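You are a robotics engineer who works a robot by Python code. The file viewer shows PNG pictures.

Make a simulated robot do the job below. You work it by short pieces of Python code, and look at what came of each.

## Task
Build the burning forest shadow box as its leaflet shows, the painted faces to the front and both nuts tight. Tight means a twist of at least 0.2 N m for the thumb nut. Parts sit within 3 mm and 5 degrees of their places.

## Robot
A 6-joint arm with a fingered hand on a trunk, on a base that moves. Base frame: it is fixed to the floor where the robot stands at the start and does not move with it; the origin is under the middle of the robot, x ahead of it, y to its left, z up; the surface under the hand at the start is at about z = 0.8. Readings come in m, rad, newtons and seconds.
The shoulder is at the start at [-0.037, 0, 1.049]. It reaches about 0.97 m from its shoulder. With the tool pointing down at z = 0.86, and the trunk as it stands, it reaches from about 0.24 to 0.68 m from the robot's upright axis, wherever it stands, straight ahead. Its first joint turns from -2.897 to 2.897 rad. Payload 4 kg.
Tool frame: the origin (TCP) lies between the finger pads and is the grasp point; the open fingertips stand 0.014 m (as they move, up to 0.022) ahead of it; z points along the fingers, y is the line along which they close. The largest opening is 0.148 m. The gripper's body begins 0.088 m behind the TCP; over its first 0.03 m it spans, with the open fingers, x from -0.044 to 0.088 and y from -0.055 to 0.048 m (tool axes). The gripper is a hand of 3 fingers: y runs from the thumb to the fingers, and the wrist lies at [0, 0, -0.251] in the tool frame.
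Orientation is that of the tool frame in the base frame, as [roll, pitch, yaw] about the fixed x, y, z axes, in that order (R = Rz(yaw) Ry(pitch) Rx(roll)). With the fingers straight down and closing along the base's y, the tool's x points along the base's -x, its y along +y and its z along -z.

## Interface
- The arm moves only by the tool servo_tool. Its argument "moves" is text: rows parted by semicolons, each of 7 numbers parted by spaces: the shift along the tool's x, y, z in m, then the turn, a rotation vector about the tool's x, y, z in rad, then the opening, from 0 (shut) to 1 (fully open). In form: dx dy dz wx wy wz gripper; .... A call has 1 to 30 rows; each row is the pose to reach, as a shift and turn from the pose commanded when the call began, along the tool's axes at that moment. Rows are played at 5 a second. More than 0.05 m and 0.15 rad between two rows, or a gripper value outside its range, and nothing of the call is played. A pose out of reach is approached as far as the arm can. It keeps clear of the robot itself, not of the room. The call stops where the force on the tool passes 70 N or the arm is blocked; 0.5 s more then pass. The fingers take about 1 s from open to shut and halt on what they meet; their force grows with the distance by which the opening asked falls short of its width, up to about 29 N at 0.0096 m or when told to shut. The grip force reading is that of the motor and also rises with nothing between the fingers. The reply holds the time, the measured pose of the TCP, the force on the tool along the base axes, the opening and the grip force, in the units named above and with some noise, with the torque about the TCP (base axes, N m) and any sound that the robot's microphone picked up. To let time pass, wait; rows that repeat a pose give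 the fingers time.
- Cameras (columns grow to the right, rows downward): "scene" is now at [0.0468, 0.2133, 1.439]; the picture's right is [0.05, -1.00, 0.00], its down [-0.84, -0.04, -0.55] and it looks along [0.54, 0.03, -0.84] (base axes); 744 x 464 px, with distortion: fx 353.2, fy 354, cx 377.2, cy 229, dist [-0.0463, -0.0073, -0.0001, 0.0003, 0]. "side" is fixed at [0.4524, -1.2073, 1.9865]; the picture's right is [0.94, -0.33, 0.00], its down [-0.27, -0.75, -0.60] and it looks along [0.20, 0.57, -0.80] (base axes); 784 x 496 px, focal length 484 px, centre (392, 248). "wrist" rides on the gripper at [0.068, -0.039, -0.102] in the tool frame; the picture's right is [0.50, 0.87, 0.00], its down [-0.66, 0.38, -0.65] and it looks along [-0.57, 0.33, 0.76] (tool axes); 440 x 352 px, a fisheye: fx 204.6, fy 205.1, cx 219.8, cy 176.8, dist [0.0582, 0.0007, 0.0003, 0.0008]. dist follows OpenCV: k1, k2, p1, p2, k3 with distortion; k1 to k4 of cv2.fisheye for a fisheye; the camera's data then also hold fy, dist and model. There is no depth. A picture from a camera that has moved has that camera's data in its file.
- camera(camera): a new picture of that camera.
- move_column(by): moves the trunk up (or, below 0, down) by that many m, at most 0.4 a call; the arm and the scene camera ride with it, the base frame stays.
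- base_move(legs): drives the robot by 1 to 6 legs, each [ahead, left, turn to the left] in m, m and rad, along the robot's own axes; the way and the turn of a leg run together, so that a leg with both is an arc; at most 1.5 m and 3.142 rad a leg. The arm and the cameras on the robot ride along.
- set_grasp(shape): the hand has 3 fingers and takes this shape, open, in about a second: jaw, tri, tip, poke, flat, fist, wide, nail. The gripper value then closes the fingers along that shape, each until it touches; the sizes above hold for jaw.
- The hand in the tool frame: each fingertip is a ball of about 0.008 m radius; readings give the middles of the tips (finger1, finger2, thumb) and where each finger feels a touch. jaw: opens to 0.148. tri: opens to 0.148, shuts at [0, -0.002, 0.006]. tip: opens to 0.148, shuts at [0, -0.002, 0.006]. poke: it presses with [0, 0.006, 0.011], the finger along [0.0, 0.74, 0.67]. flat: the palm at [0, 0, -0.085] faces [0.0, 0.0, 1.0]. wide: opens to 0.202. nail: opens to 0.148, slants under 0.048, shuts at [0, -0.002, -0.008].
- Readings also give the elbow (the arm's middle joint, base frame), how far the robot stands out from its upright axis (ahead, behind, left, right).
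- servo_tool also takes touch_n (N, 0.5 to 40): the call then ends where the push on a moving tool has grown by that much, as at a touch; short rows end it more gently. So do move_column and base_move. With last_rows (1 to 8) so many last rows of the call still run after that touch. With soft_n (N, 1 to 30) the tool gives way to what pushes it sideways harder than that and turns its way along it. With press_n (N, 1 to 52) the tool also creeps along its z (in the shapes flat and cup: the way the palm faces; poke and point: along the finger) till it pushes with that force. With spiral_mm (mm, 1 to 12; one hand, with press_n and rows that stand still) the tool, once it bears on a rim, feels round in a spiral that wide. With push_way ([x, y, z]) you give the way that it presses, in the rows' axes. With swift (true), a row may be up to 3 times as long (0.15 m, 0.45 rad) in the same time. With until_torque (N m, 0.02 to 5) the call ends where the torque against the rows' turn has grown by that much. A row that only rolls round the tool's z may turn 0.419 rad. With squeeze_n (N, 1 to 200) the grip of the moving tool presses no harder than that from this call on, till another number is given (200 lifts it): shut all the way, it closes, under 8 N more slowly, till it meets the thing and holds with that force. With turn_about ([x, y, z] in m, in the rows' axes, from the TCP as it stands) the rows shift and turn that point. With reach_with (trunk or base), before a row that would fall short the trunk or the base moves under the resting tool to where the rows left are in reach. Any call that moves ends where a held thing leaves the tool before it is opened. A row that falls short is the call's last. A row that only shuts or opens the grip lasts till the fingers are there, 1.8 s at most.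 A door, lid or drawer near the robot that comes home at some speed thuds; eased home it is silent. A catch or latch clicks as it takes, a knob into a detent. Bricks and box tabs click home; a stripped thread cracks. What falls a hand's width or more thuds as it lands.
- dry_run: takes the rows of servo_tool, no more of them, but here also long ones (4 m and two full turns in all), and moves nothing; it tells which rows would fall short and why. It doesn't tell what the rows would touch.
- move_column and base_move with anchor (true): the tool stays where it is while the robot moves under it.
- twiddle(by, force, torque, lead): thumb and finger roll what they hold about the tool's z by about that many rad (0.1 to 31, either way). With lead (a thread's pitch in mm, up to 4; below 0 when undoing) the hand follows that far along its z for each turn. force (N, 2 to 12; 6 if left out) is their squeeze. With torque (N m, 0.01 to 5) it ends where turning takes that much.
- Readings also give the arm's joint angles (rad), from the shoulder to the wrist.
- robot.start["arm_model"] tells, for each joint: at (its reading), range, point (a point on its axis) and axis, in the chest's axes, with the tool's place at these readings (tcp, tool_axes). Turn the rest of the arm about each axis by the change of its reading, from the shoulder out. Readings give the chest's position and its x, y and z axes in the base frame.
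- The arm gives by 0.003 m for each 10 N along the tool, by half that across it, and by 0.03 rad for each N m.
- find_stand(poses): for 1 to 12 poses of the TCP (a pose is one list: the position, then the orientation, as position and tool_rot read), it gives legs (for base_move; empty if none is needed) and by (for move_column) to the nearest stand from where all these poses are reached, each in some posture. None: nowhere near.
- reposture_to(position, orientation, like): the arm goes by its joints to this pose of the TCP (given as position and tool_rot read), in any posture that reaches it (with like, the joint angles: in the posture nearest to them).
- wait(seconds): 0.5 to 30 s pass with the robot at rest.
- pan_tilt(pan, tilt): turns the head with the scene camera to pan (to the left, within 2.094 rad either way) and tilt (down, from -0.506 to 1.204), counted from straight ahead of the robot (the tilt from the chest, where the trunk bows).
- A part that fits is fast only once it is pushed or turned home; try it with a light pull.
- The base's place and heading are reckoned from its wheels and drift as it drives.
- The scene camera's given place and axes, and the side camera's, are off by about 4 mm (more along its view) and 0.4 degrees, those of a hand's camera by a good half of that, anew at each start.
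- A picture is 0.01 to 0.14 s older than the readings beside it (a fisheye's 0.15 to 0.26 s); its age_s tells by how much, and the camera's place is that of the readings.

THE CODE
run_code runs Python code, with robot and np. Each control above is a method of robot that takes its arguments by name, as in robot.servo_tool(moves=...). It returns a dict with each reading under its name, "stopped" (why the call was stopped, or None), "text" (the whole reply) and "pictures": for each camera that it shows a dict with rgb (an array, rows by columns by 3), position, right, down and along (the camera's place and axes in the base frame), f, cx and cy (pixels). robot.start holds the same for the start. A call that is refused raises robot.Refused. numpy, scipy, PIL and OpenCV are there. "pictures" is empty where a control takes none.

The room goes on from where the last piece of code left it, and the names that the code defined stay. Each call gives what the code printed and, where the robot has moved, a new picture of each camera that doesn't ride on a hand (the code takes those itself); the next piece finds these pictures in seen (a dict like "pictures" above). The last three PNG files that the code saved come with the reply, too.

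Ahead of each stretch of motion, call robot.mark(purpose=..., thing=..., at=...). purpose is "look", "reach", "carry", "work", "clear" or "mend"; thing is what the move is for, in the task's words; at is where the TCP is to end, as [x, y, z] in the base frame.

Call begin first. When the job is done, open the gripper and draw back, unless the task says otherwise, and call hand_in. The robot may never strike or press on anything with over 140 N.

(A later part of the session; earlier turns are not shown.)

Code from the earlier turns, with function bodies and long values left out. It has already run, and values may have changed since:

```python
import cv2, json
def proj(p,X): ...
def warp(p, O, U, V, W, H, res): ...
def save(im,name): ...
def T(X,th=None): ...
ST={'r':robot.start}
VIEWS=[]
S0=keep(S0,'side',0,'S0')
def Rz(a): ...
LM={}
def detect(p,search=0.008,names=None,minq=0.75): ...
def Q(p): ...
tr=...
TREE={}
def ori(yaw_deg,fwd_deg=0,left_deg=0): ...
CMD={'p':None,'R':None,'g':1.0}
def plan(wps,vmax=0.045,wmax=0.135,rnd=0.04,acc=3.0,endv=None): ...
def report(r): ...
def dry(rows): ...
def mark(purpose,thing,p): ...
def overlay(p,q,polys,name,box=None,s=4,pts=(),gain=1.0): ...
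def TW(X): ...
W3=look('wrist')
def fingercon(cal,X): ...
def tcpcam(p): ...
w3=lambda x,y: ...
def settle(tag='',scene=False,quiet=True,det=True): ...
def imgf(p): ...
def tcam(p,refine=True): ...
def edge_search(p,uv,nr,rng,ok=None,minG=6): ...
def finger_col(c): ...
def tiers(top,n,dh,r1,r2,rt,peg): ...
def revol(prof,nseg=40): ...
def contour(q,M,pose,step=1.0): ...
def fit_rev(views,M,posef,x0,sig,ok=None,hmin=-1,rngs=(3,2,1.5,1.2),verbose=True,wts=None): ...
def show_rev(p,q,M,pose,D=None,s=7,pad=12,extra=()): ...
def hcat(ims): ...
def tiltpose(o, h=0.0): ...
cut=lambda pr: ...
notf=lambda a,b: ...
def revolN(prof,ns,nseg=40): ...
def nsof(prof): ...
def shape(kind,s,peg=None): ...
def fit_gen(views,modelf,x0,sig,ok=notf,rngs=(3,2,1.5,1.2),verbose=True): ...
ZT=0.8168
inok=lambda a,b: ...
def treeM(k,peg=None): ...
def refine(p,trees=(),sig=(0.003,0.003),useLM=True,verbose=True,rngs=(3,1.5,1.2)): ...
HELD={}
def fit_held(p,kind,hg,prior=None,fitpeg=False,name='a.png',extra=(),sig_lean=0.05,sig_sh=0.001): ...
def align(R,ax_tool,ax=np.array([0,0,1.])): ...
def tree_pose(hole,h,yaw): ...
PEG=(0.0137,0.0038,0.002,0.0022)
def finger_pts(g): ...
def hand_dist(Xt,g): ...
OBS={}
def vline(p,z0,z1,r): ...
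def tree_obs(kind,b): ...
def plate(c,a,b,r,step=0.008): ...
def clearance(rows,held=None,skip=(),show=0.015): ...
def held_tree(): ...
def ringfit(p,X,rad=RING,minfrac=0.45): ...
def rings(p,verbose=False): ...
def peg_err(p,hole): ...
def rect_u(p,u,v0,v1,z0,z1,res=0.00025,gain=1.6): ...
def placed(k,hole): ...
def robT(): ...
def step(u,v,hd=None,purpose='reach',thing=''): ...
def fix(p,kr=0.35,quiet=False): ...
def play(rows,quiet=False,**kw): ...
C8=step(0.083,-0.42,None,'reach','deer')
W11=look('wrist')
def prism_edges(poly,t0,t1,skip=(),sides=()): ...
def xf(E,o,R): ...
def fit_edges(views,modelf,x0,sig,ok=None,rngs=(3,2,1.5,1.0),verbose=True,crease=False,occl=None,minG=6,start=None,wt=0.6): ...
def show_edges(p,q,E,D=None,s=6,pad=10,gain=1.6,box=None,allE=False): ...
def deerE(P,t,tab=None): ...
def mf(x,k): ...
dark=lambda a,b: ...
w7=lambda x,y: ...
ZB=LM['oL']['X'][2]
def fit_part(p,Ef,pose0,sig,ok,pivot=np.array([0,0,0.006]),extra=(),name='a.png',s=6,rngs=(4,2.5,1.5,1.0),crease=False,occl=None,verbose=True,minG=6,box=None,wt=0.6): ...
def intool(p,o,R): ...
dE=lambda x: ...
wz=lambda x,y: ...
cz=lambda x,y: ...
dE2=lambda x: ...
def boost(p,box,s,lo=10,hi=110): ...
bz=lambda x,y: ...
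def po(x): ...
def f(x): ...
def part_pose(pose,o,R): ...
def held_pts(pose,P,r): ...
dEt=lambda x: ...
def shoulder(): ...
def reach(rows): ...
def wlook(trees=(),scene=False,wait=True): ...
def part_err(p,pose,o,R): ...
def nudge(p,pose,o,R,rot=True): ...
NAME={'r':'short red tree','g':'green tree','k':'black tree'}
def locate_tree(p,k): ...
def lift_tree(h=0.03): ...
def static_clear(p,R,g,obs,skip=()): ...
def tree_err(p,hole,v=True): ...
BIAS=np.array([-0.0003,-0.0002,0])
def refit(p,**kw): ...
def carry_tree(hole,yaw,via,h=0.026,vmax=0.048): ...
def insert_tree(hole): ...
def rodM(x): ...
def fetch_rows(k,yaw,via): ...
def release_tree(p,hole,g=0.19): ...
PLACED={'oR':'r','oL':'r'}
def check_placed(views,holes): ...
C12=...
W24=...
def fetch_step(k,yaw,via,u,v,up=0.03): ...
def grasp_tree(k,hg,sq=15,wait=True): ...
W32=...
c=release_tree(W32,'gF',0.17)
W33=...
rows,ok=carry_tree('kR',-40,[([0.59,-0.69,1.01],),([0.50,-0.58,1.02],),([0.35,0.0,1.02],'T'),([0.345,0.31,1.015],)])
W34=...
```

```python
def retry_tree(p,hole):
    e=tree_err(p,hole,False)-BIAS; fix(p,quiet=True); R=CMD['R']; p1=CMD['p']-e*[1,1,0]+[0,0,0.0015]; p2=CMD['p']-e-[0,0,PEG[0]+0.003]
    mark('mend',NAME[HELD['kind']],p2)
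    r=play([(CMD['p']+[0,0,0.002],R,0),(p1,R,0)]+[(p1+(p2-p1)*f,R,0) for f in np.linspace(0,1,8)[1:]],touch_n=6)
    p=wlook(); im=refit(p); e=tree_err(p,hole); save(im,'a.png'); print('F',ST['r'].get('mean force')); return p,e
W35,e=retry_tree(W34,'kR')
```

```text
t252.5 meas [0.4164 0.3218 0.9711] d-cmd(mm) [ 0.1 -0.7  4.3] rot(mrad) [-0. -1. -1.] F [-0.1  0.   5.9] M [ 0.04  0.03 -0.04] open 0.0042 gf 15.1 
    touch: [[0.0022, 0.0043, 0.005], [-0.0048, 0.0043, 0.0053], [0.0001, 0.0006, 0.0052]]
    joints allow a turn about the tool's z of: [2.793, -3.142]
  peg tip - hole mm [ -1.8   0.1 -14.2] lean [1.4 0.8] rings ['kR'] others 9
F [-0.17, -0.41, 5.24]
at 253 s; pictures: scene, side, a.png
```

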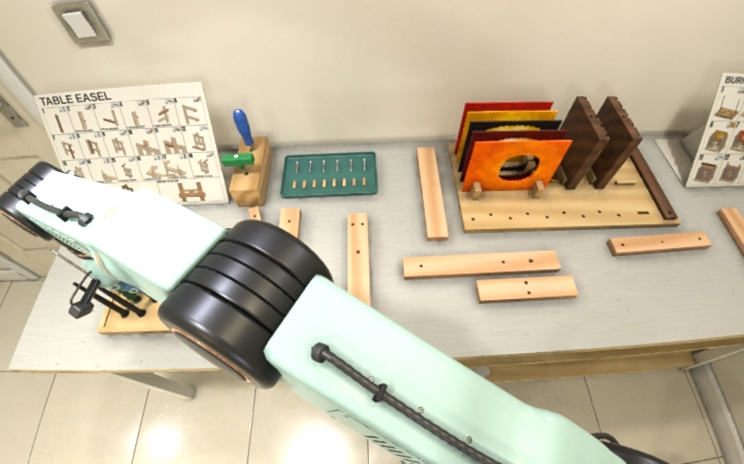

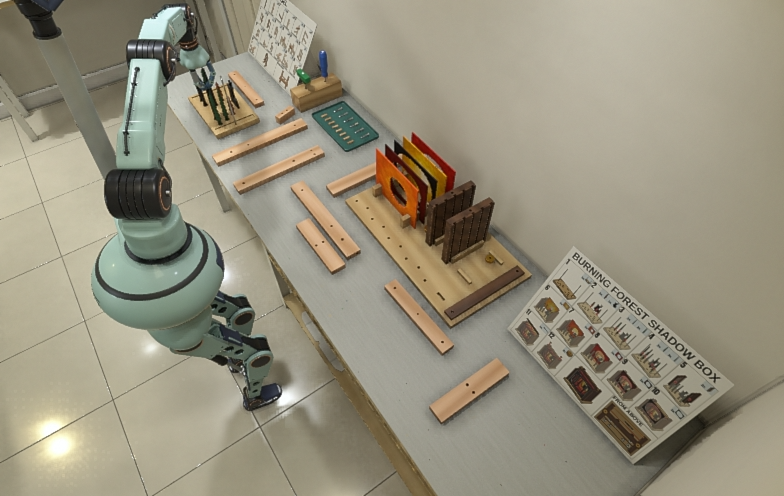

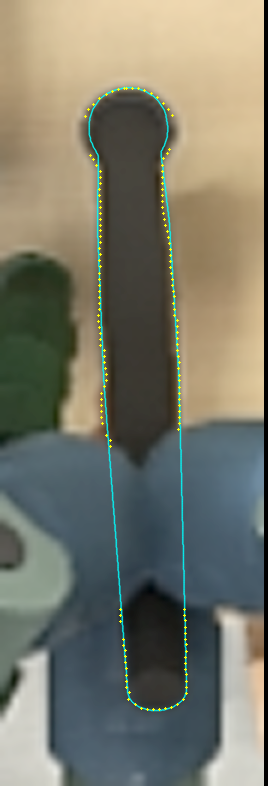

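```python
for k in tr: LM['t'+k]=dict(X=TW(np.r_[TREE[k][0][:2],ZT]),rad=0.0042,grp='tray')
detect(W33,0.004); rings(W33); refine(W33); print((proj(Q(W33),np.array([LM[n]['X'] for n in W33['obs']]))-np.array(list(W33['obs'].values()))).round(1).T)
def boxE(a,b,c0,c1):
    "box: x in +-a, y in +-b, z from c0 to c1"
    return prism_edges([[-b,c0],[b,c0],[b,c1],[-b,c1]],-a,a,sides=(0,1,2,3))
def mf(x,k):
    E=boxE(x[0],x[1],0,x[2]); return np.concatenate([xf(E,[x[3],x[4],ZT],Rz(x[5])),xf(E,[x[6],x[7],ZT],Rz(x[8]))])
brown=lambda a,b:(a[:,0]>a[:,2]*1.1)&(a[:,0]<135)&(a[:,0]<a[:,1]*1.6)&~finger_col(b)
V=[(p,tcam(p),0) for p in(W11,W33,W3,C8,C12,S0)]
x,D=fit_edges(V,mf,[0.078,0.010,0.18,0.788,-0.608,-0.018,0.786,-0.6875,-0.018],[.004,.002,.004]+[.003,.003,.02]*2,brown,crease=True); print(x); XW=x
save(hcat([show_edges(V[i][0],V[i][1],mf(x,0),D[i],s=4,pad=4,gain=1.3) for i in(0,1,3)]),'a.png')
def top_view(p,u0,u1,v0,v1,z,res=0.00015,gain=1.5):
    im=warp(tcam(p),[u0,v0,z],[1,0,0],[0,-1,0],int((u1-u0)/res),int((v0-v1)/res),res); im=(255*(im/255.)**(1/gain)).astype(np.uint8)
    for u in np.arange(np.ceil(u0*50)/50,u1,0.02):
        c=int((u-u0)/res); cv2.line(im,(c,0),(c,10),(255,0,0)); cv2.putText(im,'%.2f'%u,(c-14,22),0,.4,(255,0,0))
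    for v in np.arange(np.ceil(v1*100)/100,v0,0.01):
        r_=int((v0-v)/res); cv2.line(im,(0,r_),(10,r_),(255,0,0)); cv2.putText(im,'%.2f'%v,(12,r_+4),0,.4,(255,0,0))
    return im
save(np.vstack([top_view(W11,0.69,0.88,-0.665,-0.71,ZT+x[2]),top_view(C8,0.69,0.88,-0.665,-0.71,ZT+x[2]),top_view(W24,0.375,0.565,0.28,0.23,ZB,gain=0.8)]),'b.png')
```

```text
W83 dp [ 0.5  1.8 -0.9 -0.2  0.2  0.9] sd [2.8 1.3 1.1 0.8 0.5 0.3] ['H1', 'H2', 'H3', 'tg2', 'tr1', 'tk1', 'tk2', 'tk3', 'tr2', 'tg3']
[[ 0.1 -0.1  0.1 -0.1  0.1 -0.2  0.1 -0.2  0.2 -0.1]
 [-0.3 -0.4  0.1 -0.  -0.3  0.2 -0.2  0.4  0.1  0.6]]
fit n [440, 308, 319, 320, 162, 272] med px 0.23 sd [0.1 0.  0.1 0.1 0.1 1.  0.1 0.  0.7]
[ 0.0754  0.0119  0.1797  0.7878 -0.6095 -0.0141  0.7865 -0.6899 -0.0164]
at 253 s; pictures: a.png, b.png
```

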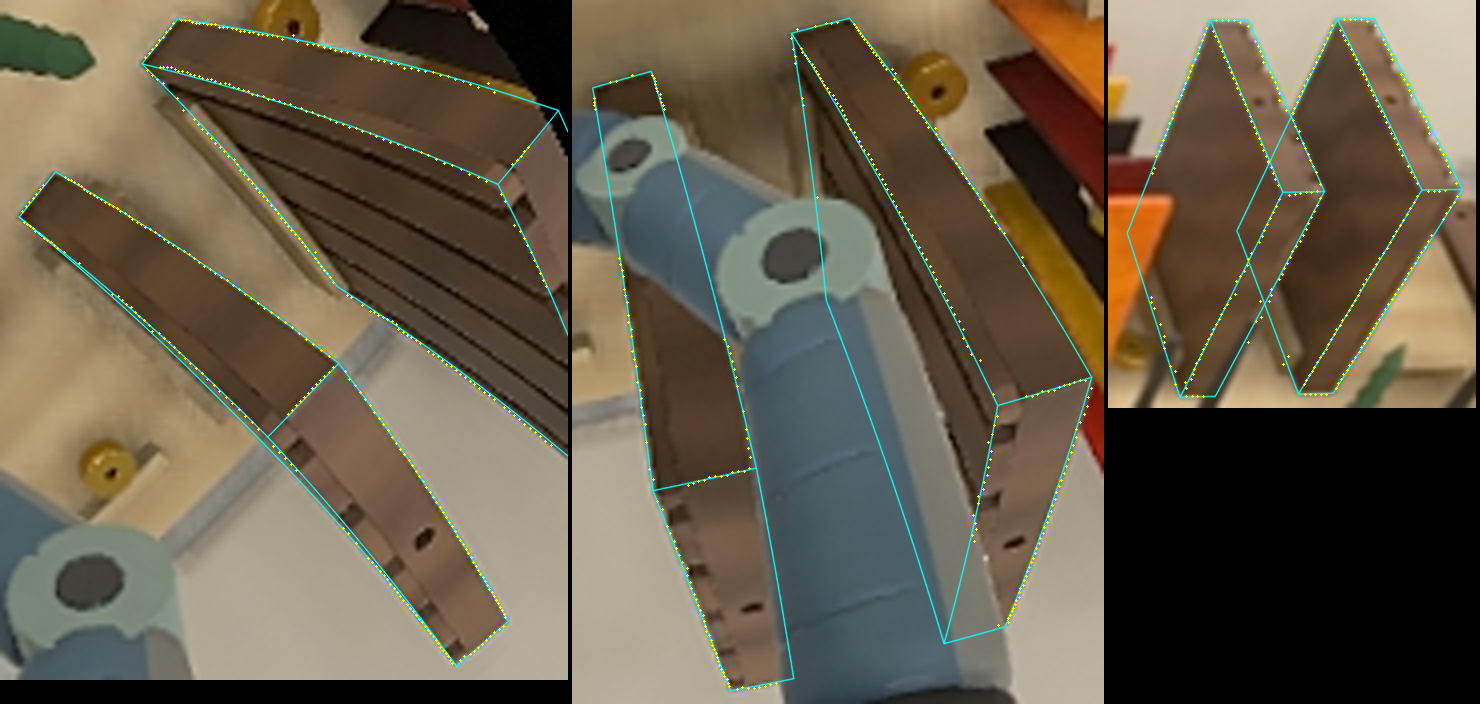

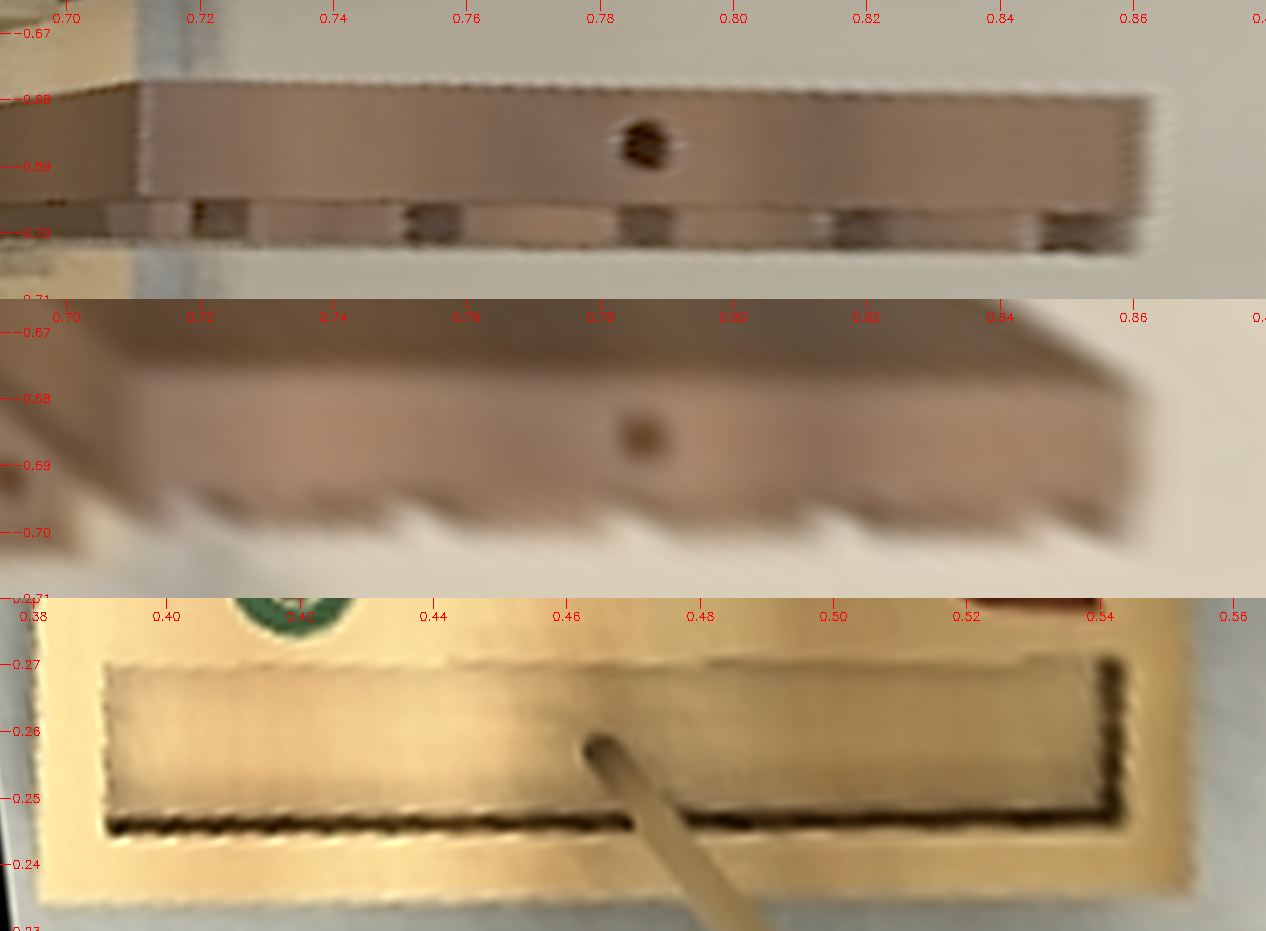

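```python
BYAW=0.0075
WALL={'w1':(np.array([XW[3],XW[4],ZT]),Rz(-0.0152)),'w2':(np.array([XW[6],XW[7],ZT]),Rz(-0.0152))}
for k,(o,R) in WALL.items(): OBS[k]=plate(o+[0,0,0.084],R@[0.064,0,0],[0,0,0.084],0.012,0.006)
c=release_tree(W35,'kR',0.17); PLACED['kR']='k'
def wall_grasp(k,tilt=10):
    o,R=WALL[k]; Rg=R@ori(-180,tilt); return o+R@[0,-0.0067,0.158]-Rg[:,2]*0.006+[0,0,0],Rg
pg,Rg=wall_grasp('w1'); d=np.array([0.085,-0.60,0])-robT()[0]
rows=plan([(c+[0,0,0.004],),(c+[0,0,0.065],),([0.37,0.27,1.07],ori(-55)),([0.46,0.0,1.085],ori(-110,3),0.3),(pg+[0,0,0.075]-d,Rg,0.47)],rnd=0.08,vmax=0.048)
if reach(rows) and clearance(rows,show=0.03,skip=['kR'])>0.004:
    mark('reach','side wall',rows[-1][0]); play(rows); C13=step(0.085,-0.60,None,'reach','side wall')
    W36=wlook(wait=False); print(list(W36['obs']),tcpcam(W36)[0])
    overlay(W36,tcam(W36),[e[:2] for k in WALL for e in xf(boxE(0.0752,0.012,0,0.18),*WALL[k])],'a.png',None,3,[T(l['X']) for l in LM.values()],1.3)
```

```text
reach 0.514..0.705 rows 23
clear: {'gR': ('22', 'f2', '1/23'), 'gF': ('21', 'th', '1/23')}
t259.5 meas [ 0.7826 -0.304   1.0553] d-cmd(mm) [-3.4 -1.4 -0.4] rot(mrad) [-4. -1.  2.] F [-1.2 -0.2  0.6] M [0.02 0.   0.  ] open 0.0675 gf 0.0 
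    joints allow a turn about the tool's z of: [1.396, -4.538]
drive [ 0.029 -0.312] 0.0 stopped None [0.2371, -0.5434, 0.175] clock 262.6
stand 6 [ 0.0022 -0.0106  0.0099] n 31 med 0.24 max 0.62 robot uv [ 0.0845 -0.5971] hd -0.0921
t263.1 meas [ 0.7831 -0.6139  1.0557] d-cmd(mm) [-2.9  1.4 -0. ] rot(mrad) [-4. -1. -1.] F [ 0.  -0.2  0. ] M [ 0.02 -0.01 -0.01] open 0.0677 gf 0.1 
    mean force: [-0.16, -0.09, -0.04]
['F2', 'H1', 'H3', 'tk4'] [ 0.7869 -0.6126  1.0551]
at 263 s; pictures: scene, side, a.png
```

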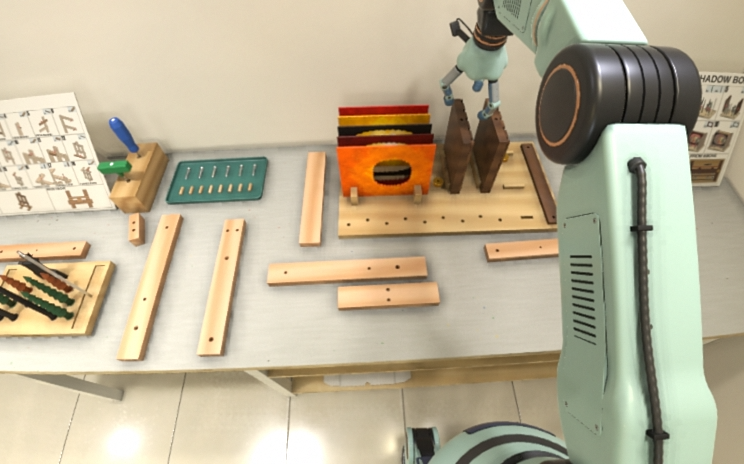

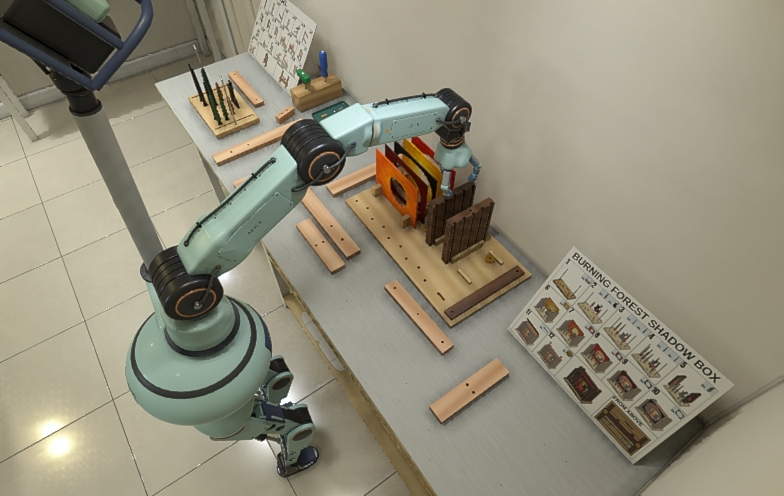

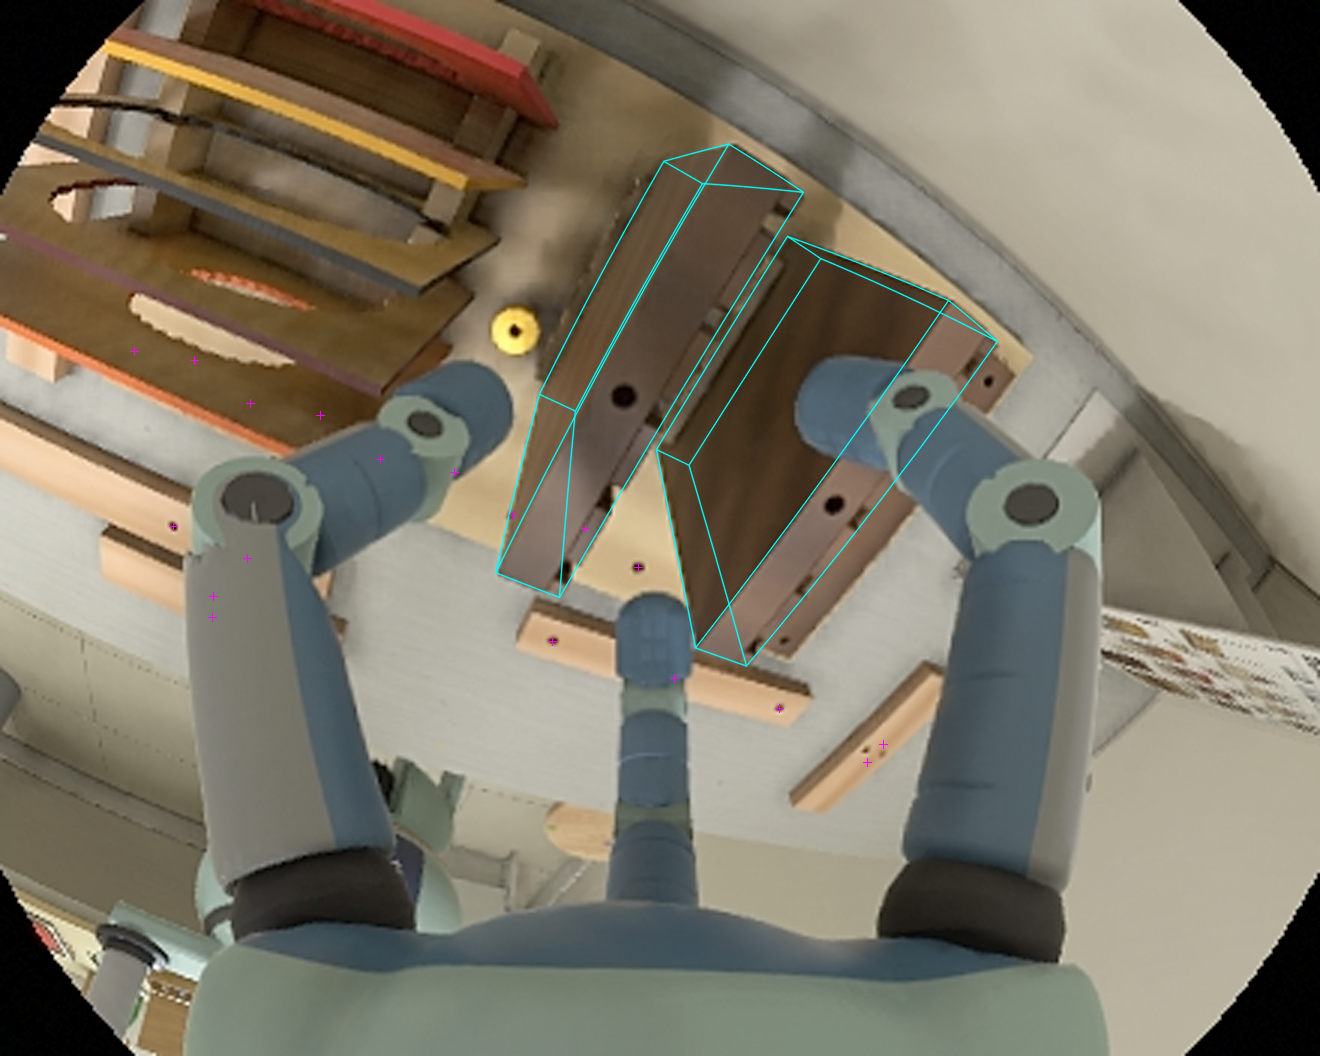

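```python
LM.pop('J1'); LM.pop('J2')
for p in VIEWS:
    for n in('J1','J2'): p.get('obs',{}).pop(n,None)
save(np.vstack([top_view(W36,0.70,0.875,-0.59,-0.628,ZT+0.18,0.00012,1.8),top_view(W36,0.70,0.875,-0.67,-0.708,ZT+0.18,0.00012,1.8)]),'b.png')
wallE=lambda x:boxE(0.0751,0.012,0,0.18)
brown2=lambda a,b:~finger_col(a)&~finger_col(b)
pose,x=fit_part(W36,wallE,intool(W36,*WALL['w1']),[.002]*3+[.004]*3,brown2,name=None,crease=True,rngs=(2,1.5,1))
fix(W36); pg,Rg=wall_grasp('w1')
rows=plan([(pg+[0,0,0.045],Rg),(pg,Rg)],vmax=0.02,rnd=0.02)
if reach(rows) and clearance(rows,show=0.02)>0.002:
    mark('reach','side wall',pg); play(rows); W37=wlook()
    pose,x=fit_part(W37,wallE,intool(W37,*WALL['w1']),[.002]*3+[.004]*3,brown2,crease=True,rngs=(3,2,1.5,1),s=3); print('wall frame in tool',pose[0],'TCP in wall frame',-pose[0]@pose[1])
```

```text
fit n [298] med px 0.21 sd [0.2 0.1 0.3 1.  2.5 0.9]
change mm [ 1.1  0.7 -1.5] deg [ 0.   -0.07  0.1 ] origin [-0.0409 -0.0035  0.2331] []
cam-cmd [ 0.9  2.6 -0.6] [-4.4 -4.4 -0.2] tcp [ 0.7869 -0.6126  1.0551]
reach 0.677..0.689 rows 7
clear: {'black': ('9', 'th', '7/7'), 'w1': ('7', 'f2', '6/7')}
t264.8 meas [ 0.7826 -0.6171  0.983 ] d-cmd(mm) [-4.1 -0.9  2.3] rot(mrad) [-6. -1. -4.] F [-0.2  0.2 -0.2] M [ 0.03 -0.04  0.  ] open 0.0677 gf 0.0 
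    joints allow a turn about the tool's z of: [1.396, -4.538]
fit n [414] med px 0.20 sd [0.1 0.  0.1 0.6 1.6 0.7]
change mm [ 1.7  0.5 -0.3] deg [ 0.15 -0.25  0.11] origin [-0.0284 -0.0078  0.1618] []
wall frame in tool [-0.0284 -0.0078  0.1618] TCP in wall frame [-0.0013 -0.0068  0.1643]
at 265 s; pictures: scene, side, b.png, a.png
```

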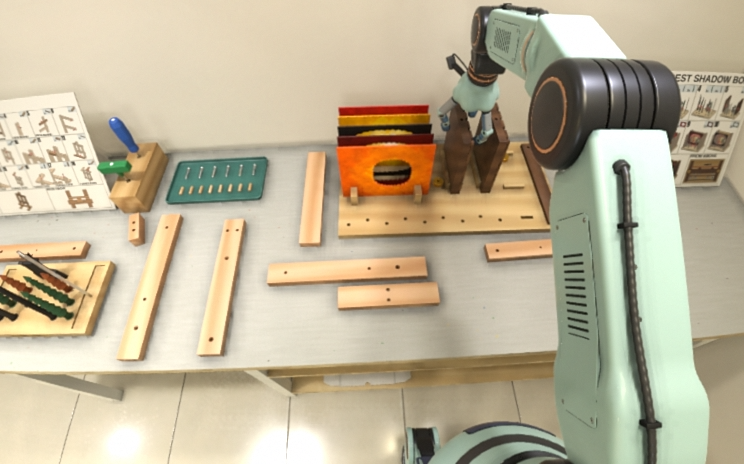

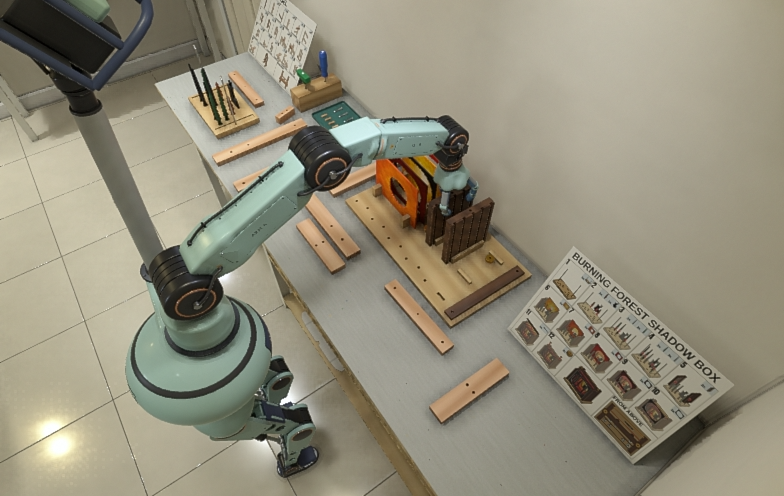

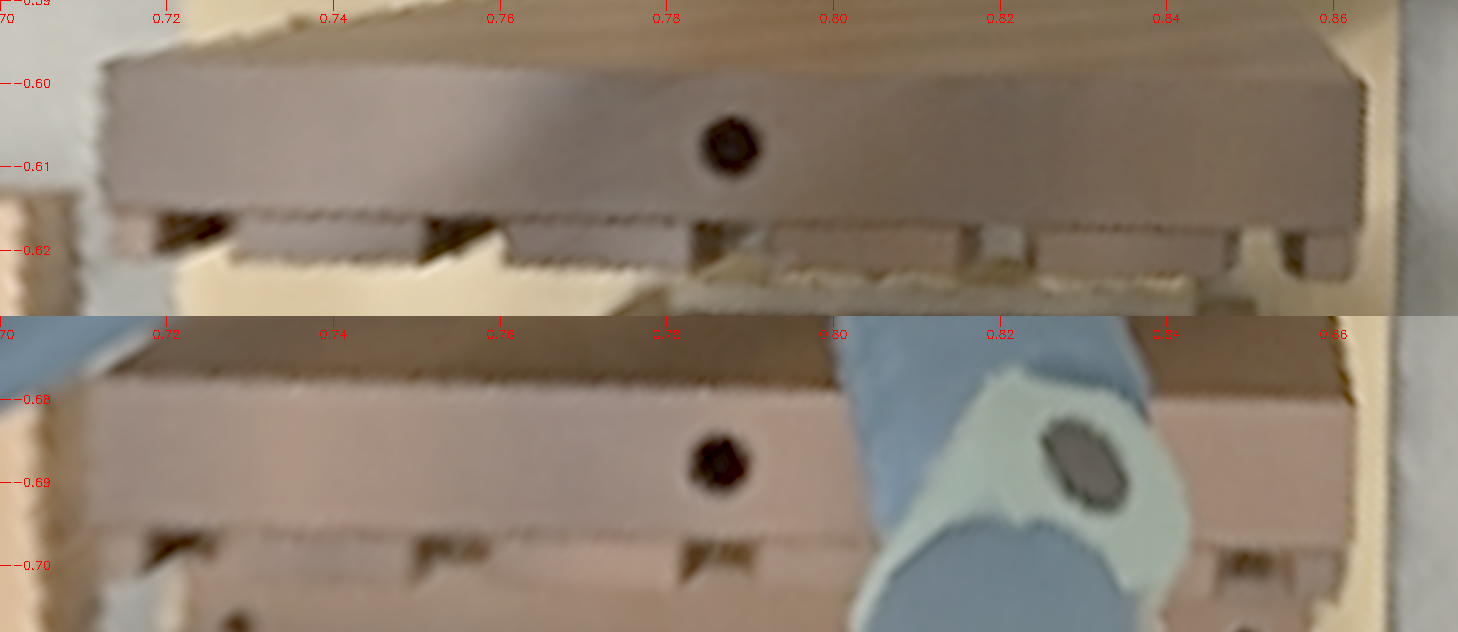

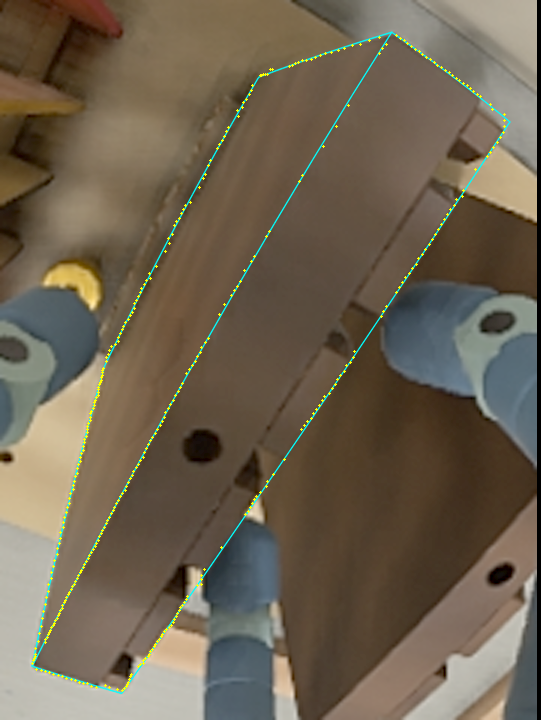

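```python
fix(W37); r=play([(CMD['p'],CMD['R'],0.33),(CMD['p'],CMD['R'],0.0)],squeeze_n=200); print(r['fingertips'])
mark('carry','side wall',CMD['p']+[-0.003,0,0.04]); r=play(plan([(CMD['p']+[-0.003,0,0.04],)],vmax=0.012))
W38,C14=wlook(scene=True); report(ST['r'])
WP0=pose; WP,x=fit_part(W38,wallE,pose,[.002]*3+[.03]*3,brown2,crease=True,rngs=(5,3,2,1.5,1),s=(3,7),extra=[C14])
```

```text
cam-cmd [ 1.3 -0.7  1. ] [-2.9 -2.8 -1.1] tcp [ 0.7879 -0.6169  0.9817]
t267.4 meas [ 0.7824 -0.6173  0.9833] d-cmd(mm) [-5.5 -0.4  1.6] rot(mrad) [-5. -0. -1.] F [-0.6 -0.3 -0.4] M [0.01 0.04 0.01] open 0.0288 gf 0.0 
    mean force: [-0.07, -0.16, 0.17]
    touch: [-, [-0.0159, 0.0034, 0.0074], [0.0, -0.0194, 0.0072]]
    joints allow a turn about the tool's z of: [1.396, -4.538]
[[0.021, 0.0119, 0.0065], [-0.0159, 0.0106, 0.007], [-0.0001, -0.0271, 0.0069]]
t269.0 meas [ 0.7817 -0.6173  1.0215] d-cmd(mm) [-3.2 -0.4 -0.2] rot(mrad) [-8. -0. -4.] F [ 0.8 -2.  -4.2] M [-0.19  0.03 -0.06] open 0.024 gf 28.6 
    touch: [-, -, [0.0001, -0.0216, 0.0059]]
    joints allow a turn about the tool's z of: [1.396, -4.538]
t269.5 meas [ 0.7815 -0.6175  1.0214] d-cmd(mm) [-3.4 -0.6 -0.3] rot(mrad) [-8. -0. -4.] F [ 0.9 -0.5 -3.6] M [-0.2   0.05 -0.07] open 0.024 gf 29.0 
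    mean force: [0.09, -0.55, -4.0]
    touch: [-, -, [-0.0002, -0.0201, 0.0058]]
fit n [147, 103] med px 0.26 sd [0.1 0.1 0.3 0.8 2.6 1.1]
change mm [ 1.3 -1.2  0.1] deg [ 0.61  0.97 -0.72] origin [-0.0246 -0.0104  0.1622] []
at 270 s; pictures: scene, side, a.png
```

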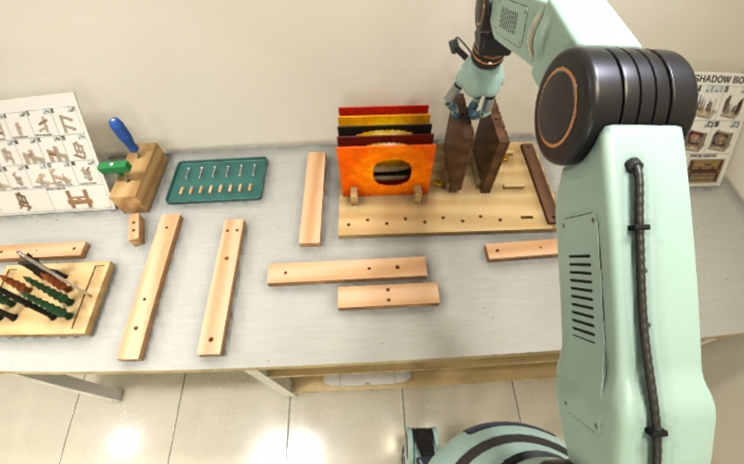

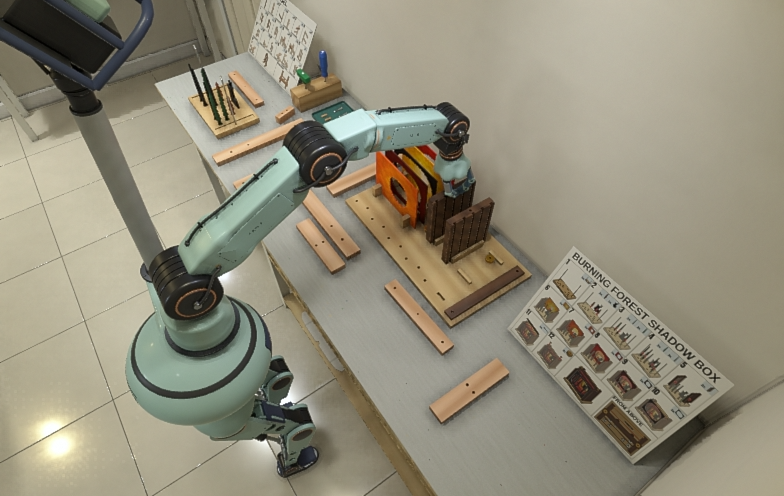

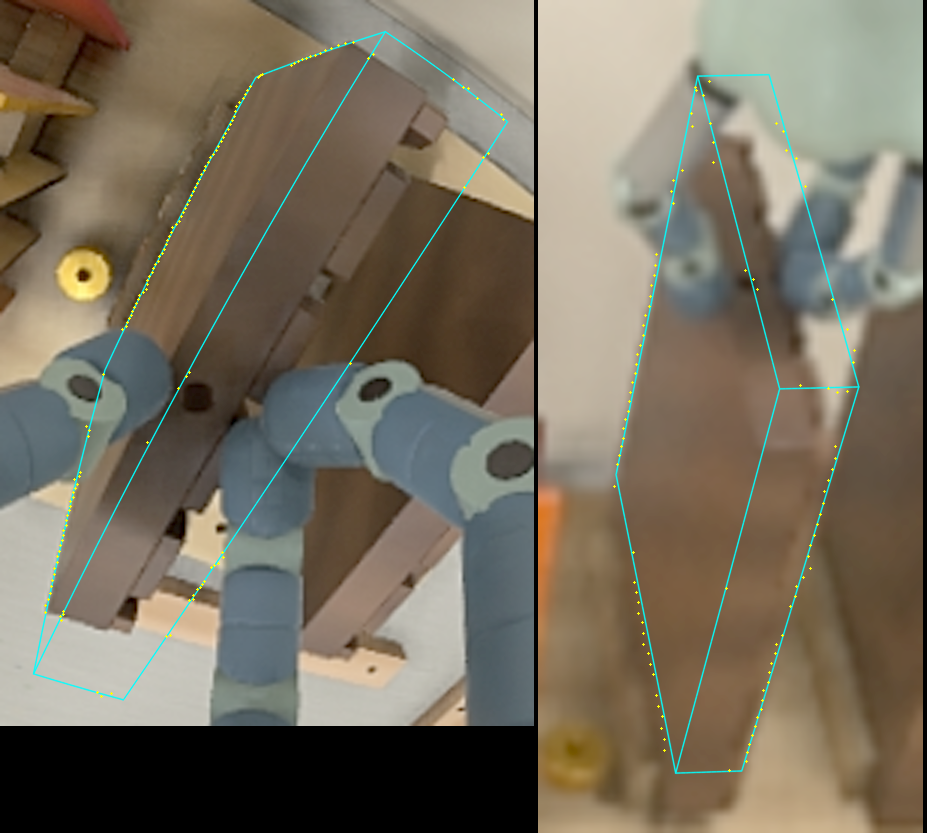

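```python
print(ST['r']['fingertips'])
p_try=(WP0[0]+WP0[1]@[0,0,-0.02],WP0[1])
WP,x=fit_part(W38,wallE,p_try,[.004]*3+[.03]*3,brown2,crease=True,rngs=(6,4,3,2,1.5,1),s=(3,7),extra=[C14]); e,w=part_err(W38,WP,*WALL['w1'])
print('tips in wall frame',(np.array(ST['r']['fingertips'])-WP[0])@WP[1])
```

```text
[[0.0105, 0.0079, 0.0016], [0.0015, 0.0059, 0.0026], [0.0004, -0.0259, 0.0061]]
fit n [320, 123] med px 0.27 sd [0.1 0.1 0.2 0.7 3.  0.9]
change mm [ 1.7 -1.5  1.8] deg [ 0.09  0.41 -0.77] origin [-0.0292 -0.0092  0.1834] []
part - target mm [ 0.45 -0.94 17.27] deg [-0.25 -0.06  0.5 ]
tips in wall frame [[ 0.0073 -0.0163  0.1861]
 [-0.0014 -0.0142  0.1835]
 [-0.0014  0.0176  0.1797]]
at 270 s; pictures: a.png
```

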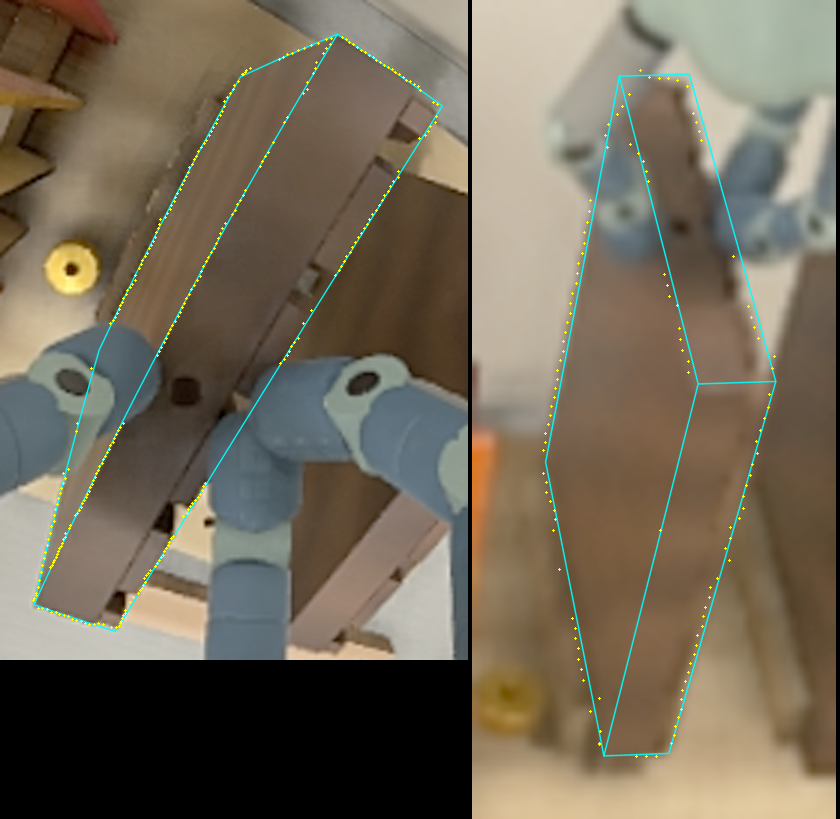

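```python
fix(W38); mark('mend','side wall',CMD['p']-[0,0,0.018])
r=play(plan([(CMD['p']+[-0.0004,0.0008,-0.019],)],vmax=0.005),touch_n=5)
r=play([(CMD['p'],CMD['R'],0.45)])
W39=wlook(); pose,x=fit_part(W39,wallE,intool(W39,*WALL['w1']),[.002]*3+[.006]*3,brown2,crease=True,rngs=(3,2,1.5,1),name=None); part_err(W39,pose,*WALL['w1']); print('TCP in wall frame',-pose[0]@pose[1])
```

```text
cam-cmd [-0.2 -1.  -1.8] [-8.4 -0.2 -4.2] tcp [ 0.7847 -0.6179  1.0199]
t271.3 meas [ 0.7811 -0.6168  1.0093] d-cmd(mm) [-3.2  0.3  8.4] rot(mrad) [ 0. -1.  3.] F [0.2 0.5 0.6] M [-0.01  0.    0.  ] open 0.0183 gf 29.1 | STOP: stopped in row 6: the force on the tool changed by as much as was asked; the commanded pose now lies on the row's line, as far along as the tool got
    joints allow a turn about the tool's z of: [1.396, -4.538]
t272.5 meas [ 0.7812 -0.6168  1.0091] d-cmd(mm) [-3.2  0.6  1.3] rot(mrad) [ 0. -1.  3.] F [-0.6  0.4 -0.5] M [ 0.01 -0.03  0.01] open 0.0676 gf 0.0 
    mean force: [0.15, -0.1, 2.04]
    joints allow a turn about the tool's z of: [1.396, -4.538]
fit n [341] med px 0.20 sd [0.2 0.1 0.2 0.8 3.1 0.9]
change mm [ 1.5 -0.  -0.8] deg [-0.27 -0.22 -0.07] origin [-0.0297 -0.0066  0.1881] []
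part - target mm [ 0.58 -0.91  1.05] deg [-0.28  0.22  0.02]
TCP in wall frame [-0.0048 -0.0071  0.1904]
at 274 s; pictures: scene, side
```

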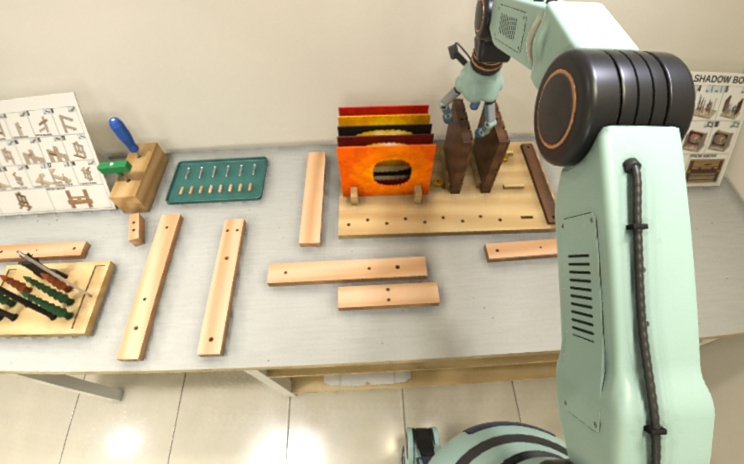

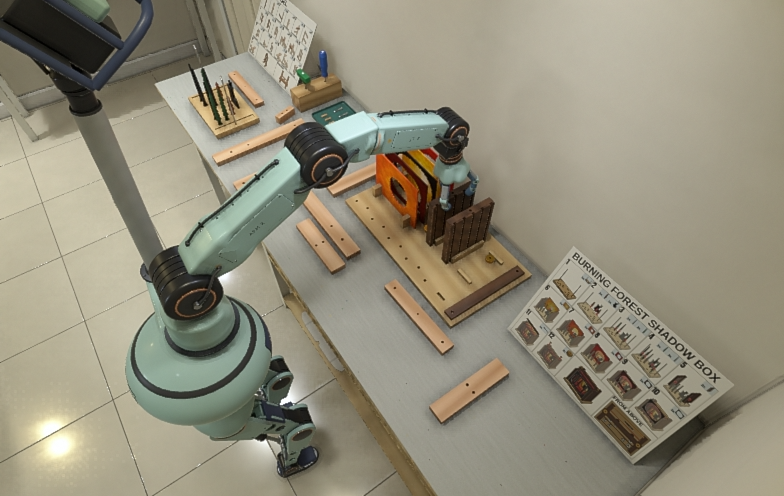

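```python
fix(W39); pg,Rg=nudge(W39,(np.array([0,0,0.]),np.eye(3)),np.zeros(3),np.eye(3),False); Rg=CMD['R']
pg=CMD['p']+WALL['w1'][1]@(np.array([-0.001,-0.0067,0.156])+pose[0]@pose[1])
rows=plan([(pg,Rg,0.42)],vmax=0.015)
if clearance(rows,show=0.02)>0.002:
    mark('mend','side wall',pg); play(rows)
    r=play([(pg,Rg,0.0)]); print(r['fingertips'])
    W40=wlook(); report(ST['r']); print(ST['r']['fingertips'])
    pose,x=fit_part(W40,wallE,intool(W40,*WALL['w1']),[.002]*3+[.01]*3,brown2,crease=True,rngs=(3,2,1.5,1),s=4); part_err(W40,pose,*WALL['w1']); print('tips in wall frame',(np.array(ST['r']['fingertips'])-pose[0])@pose[1])
```

```text
cam-cmd [-0.3  0.9  0.5] [ 1.5 -2.8  4.2] tcp [ 0.7841 -0.6165  1.0083]
clear: {'black': ('9', 'th', '5/5'), 'w1': ('5', 'f1', '5/5')}
t275.3 meas [ 0.7842 -0.6151  0.9743] d-cmd(mm) [-3.8  1.1  0.4] rot(mrad) [-0. -0.  2.] F [-0.5  0.5 -0.4] M [0.03 0.   0.03] open 0.0624 gf 0.1 
    joints allow a turn about the tool's z of: [1.396, -4.538]
t277.0 meas [ 0.7843 -0.6152  0.974 ] d-cmd(mm) [-3.6  1.   0.1] rot(mrad) [-0. -0.  2.] F [ 0.2 -0.7 -0.5] M [ 0.01 -0.   -0.01] open 0.0305 gf 28.9 
    mean force: [0.15, -0.08, -0.07]
    touch: [[0.0129, 0.0045, 0.0053], [-0.0162, 0.0039, 0.0038], [0.0, -0.0199, 0.0057]]
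    joints allow a turn about the tool's z of: [1.396, -4.538]
[[0.0136, 0.0104, 0.0041], [-0.0156, 0.0094, 0.0041], [0.0007, -0.0268, 0.0063]]
t277.5 meas [ 0.7832 -0.6161  0.9743] d-cmd(mm) [-4.8  0.2  0.4] rot(mrad) [-0. -0.  2.] F [-0.3 -0.1 -0.4] M [ 0.03  0.   -0.01] open 0.0279 gf 29.4 
    mean force: [0.62, 0.22, -0.29]
    touch: [[0.0033, 0.0049, 0.0029], [-0.0028, 0.0043, 0.0033], [-0.0005, -0.0202, 0.0051]]
[[0.0042, 0.0091, 0.0012], [-0.0052, 0.0091, 0.0008], [0.0012, -0.0248, 0.005]]
fit n [414] med px 0.17 sd [0.  0.  0.1 0.7 1.6 0.7]
change mm [ 0.2 -1.5 -0.5] deg [-0.95 -0.25  0.13] origin [-0.0262 -0.005   0.1529] []
part - target mm [-0.49 -0.86  0.51] deg [-0.9   0.26 -0.3 ]
tips in wall frame [[ 0.0024 -0.0165  0.1544]
 [-0.0069 -0.0166  0.1531]
 [-0.      0.0174  0.1507]]
at 277 s; pictures: scene, side, a.png
```

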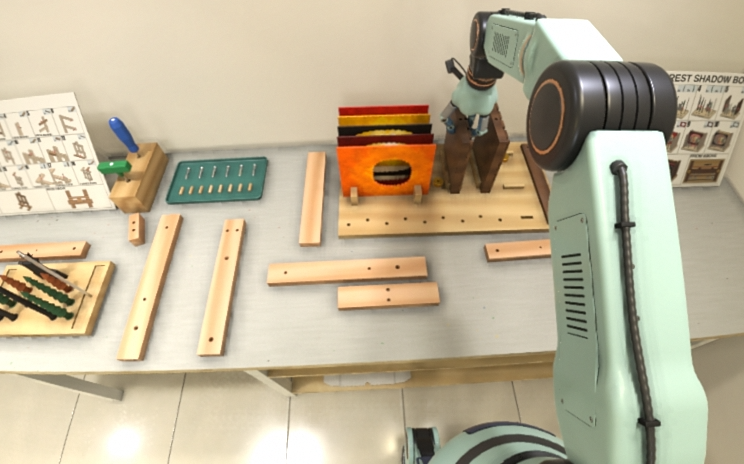

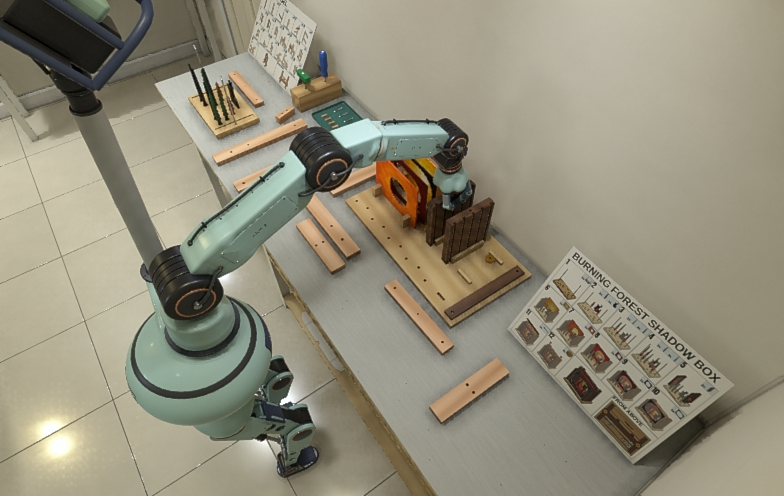

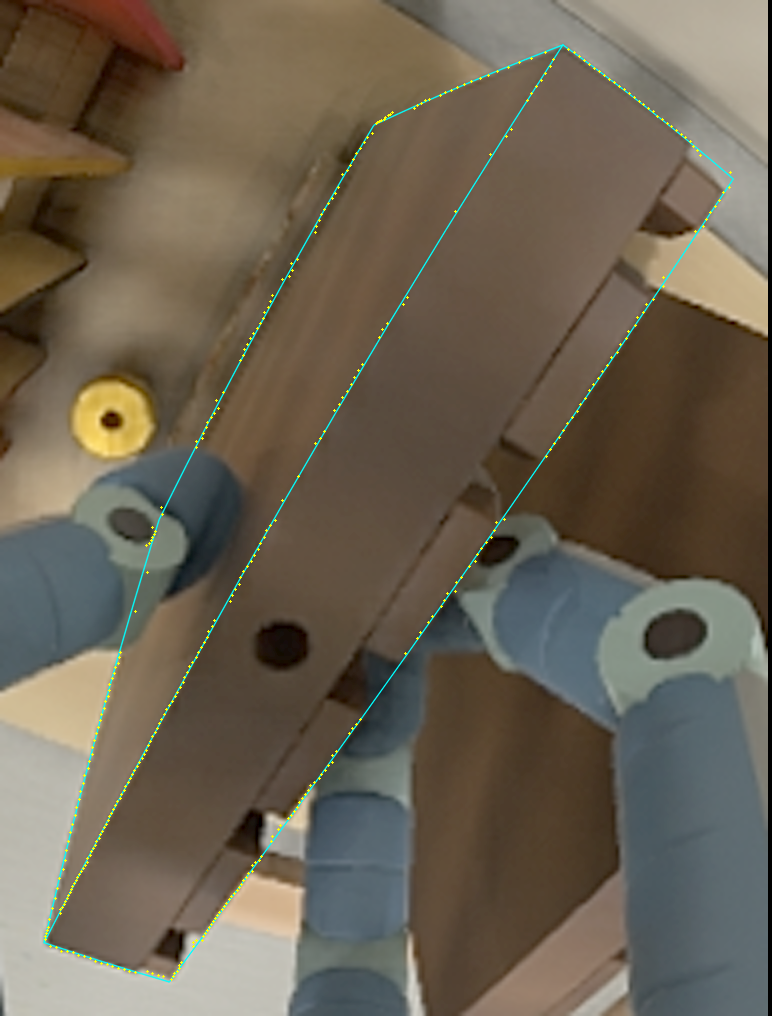

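```python
fix(W40); WP0=pose
mark('carry','side wall',CMD['p']+[-0.003,0,0.04]); r=play(plan([(CMD['p']+[-0.003,0,0.04],)],vmax=0.008)); print(r['fingertips'])
W41,C15=wlook(scene=True); report(ST['r']); print(ST['r']['fingertips'])
WP,x=fit_part(W41,wallE,WP0,[.002]*3+[.03]*3,brown2,crease=True,rngs=(5,3,2,1.5,1),s=(3,6),extra=[C15]); part_err(W41,WP,*WALL['w1'])
```

```text
cam-cmd [-2.1  0.8 -1.5] [ 3.1 -1.8  0.6] tcp [ 0.7858 -0.6154  0.9724]
t279.4 meas [ 0.7788 -0.6162  1.0137] d-cmd(mm) [-4.1 -0.8  1.3] rot(mrad) [-3.  0.  1.] F [-0.3  0.2 -4.3] M [-0.03  0.02  0.03] open 0.0277 gf 29.1 
    touch: [[0.0035, 0.0033, 0.004], [-0.0048, 0.0039, 0.0045], [0.0003, -0.022, 0.0063]]
    joints allow a turn about the tool's z of: [1.396, -4.538]
[[0.0052, 0.0072, 0.0018], [-0.0065, 0.0073, 0.0012], [0.0001, -0.0273, 0.0063]]
t279.9 meas [ 0.7788 -0.6162  1.0134] d-cmd(mm) [-4.1 -0.8  1. ] rot(mrad) [-3.  0.  1.] F [-0.6 -0.6 -3.4] M [-0.05  0.01 -0.01] open 0.0277 gf 28.9 
    mean force: [-0.26, -0.21, -3.72]
    touch: [[0.0037, 0.0019, 0.0041], [-0.0045, 0.0028, 0.0037], [0.0001, -0.0214, 0.0064]]
[[0.0052, 0.0072, 0.0018], [-0.0065, 0.0073, 0.0012], [0.0001, -0.0273, 0.0063]]
fit n [434, 126] med px 0.20 sd [0.  0.  0.1 0.5 1.6 0.6]
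change mm [-0.4 -2.   0.8] deg [ 0.63 -0.    0.74] origin [-0.0265 -0.009   0.1536] []
part - target mm [-3.02  2.96 40.5 ] deg [-0.33  0.33 -0.82]
at 280 s; pictures: scene, side, a.png
```

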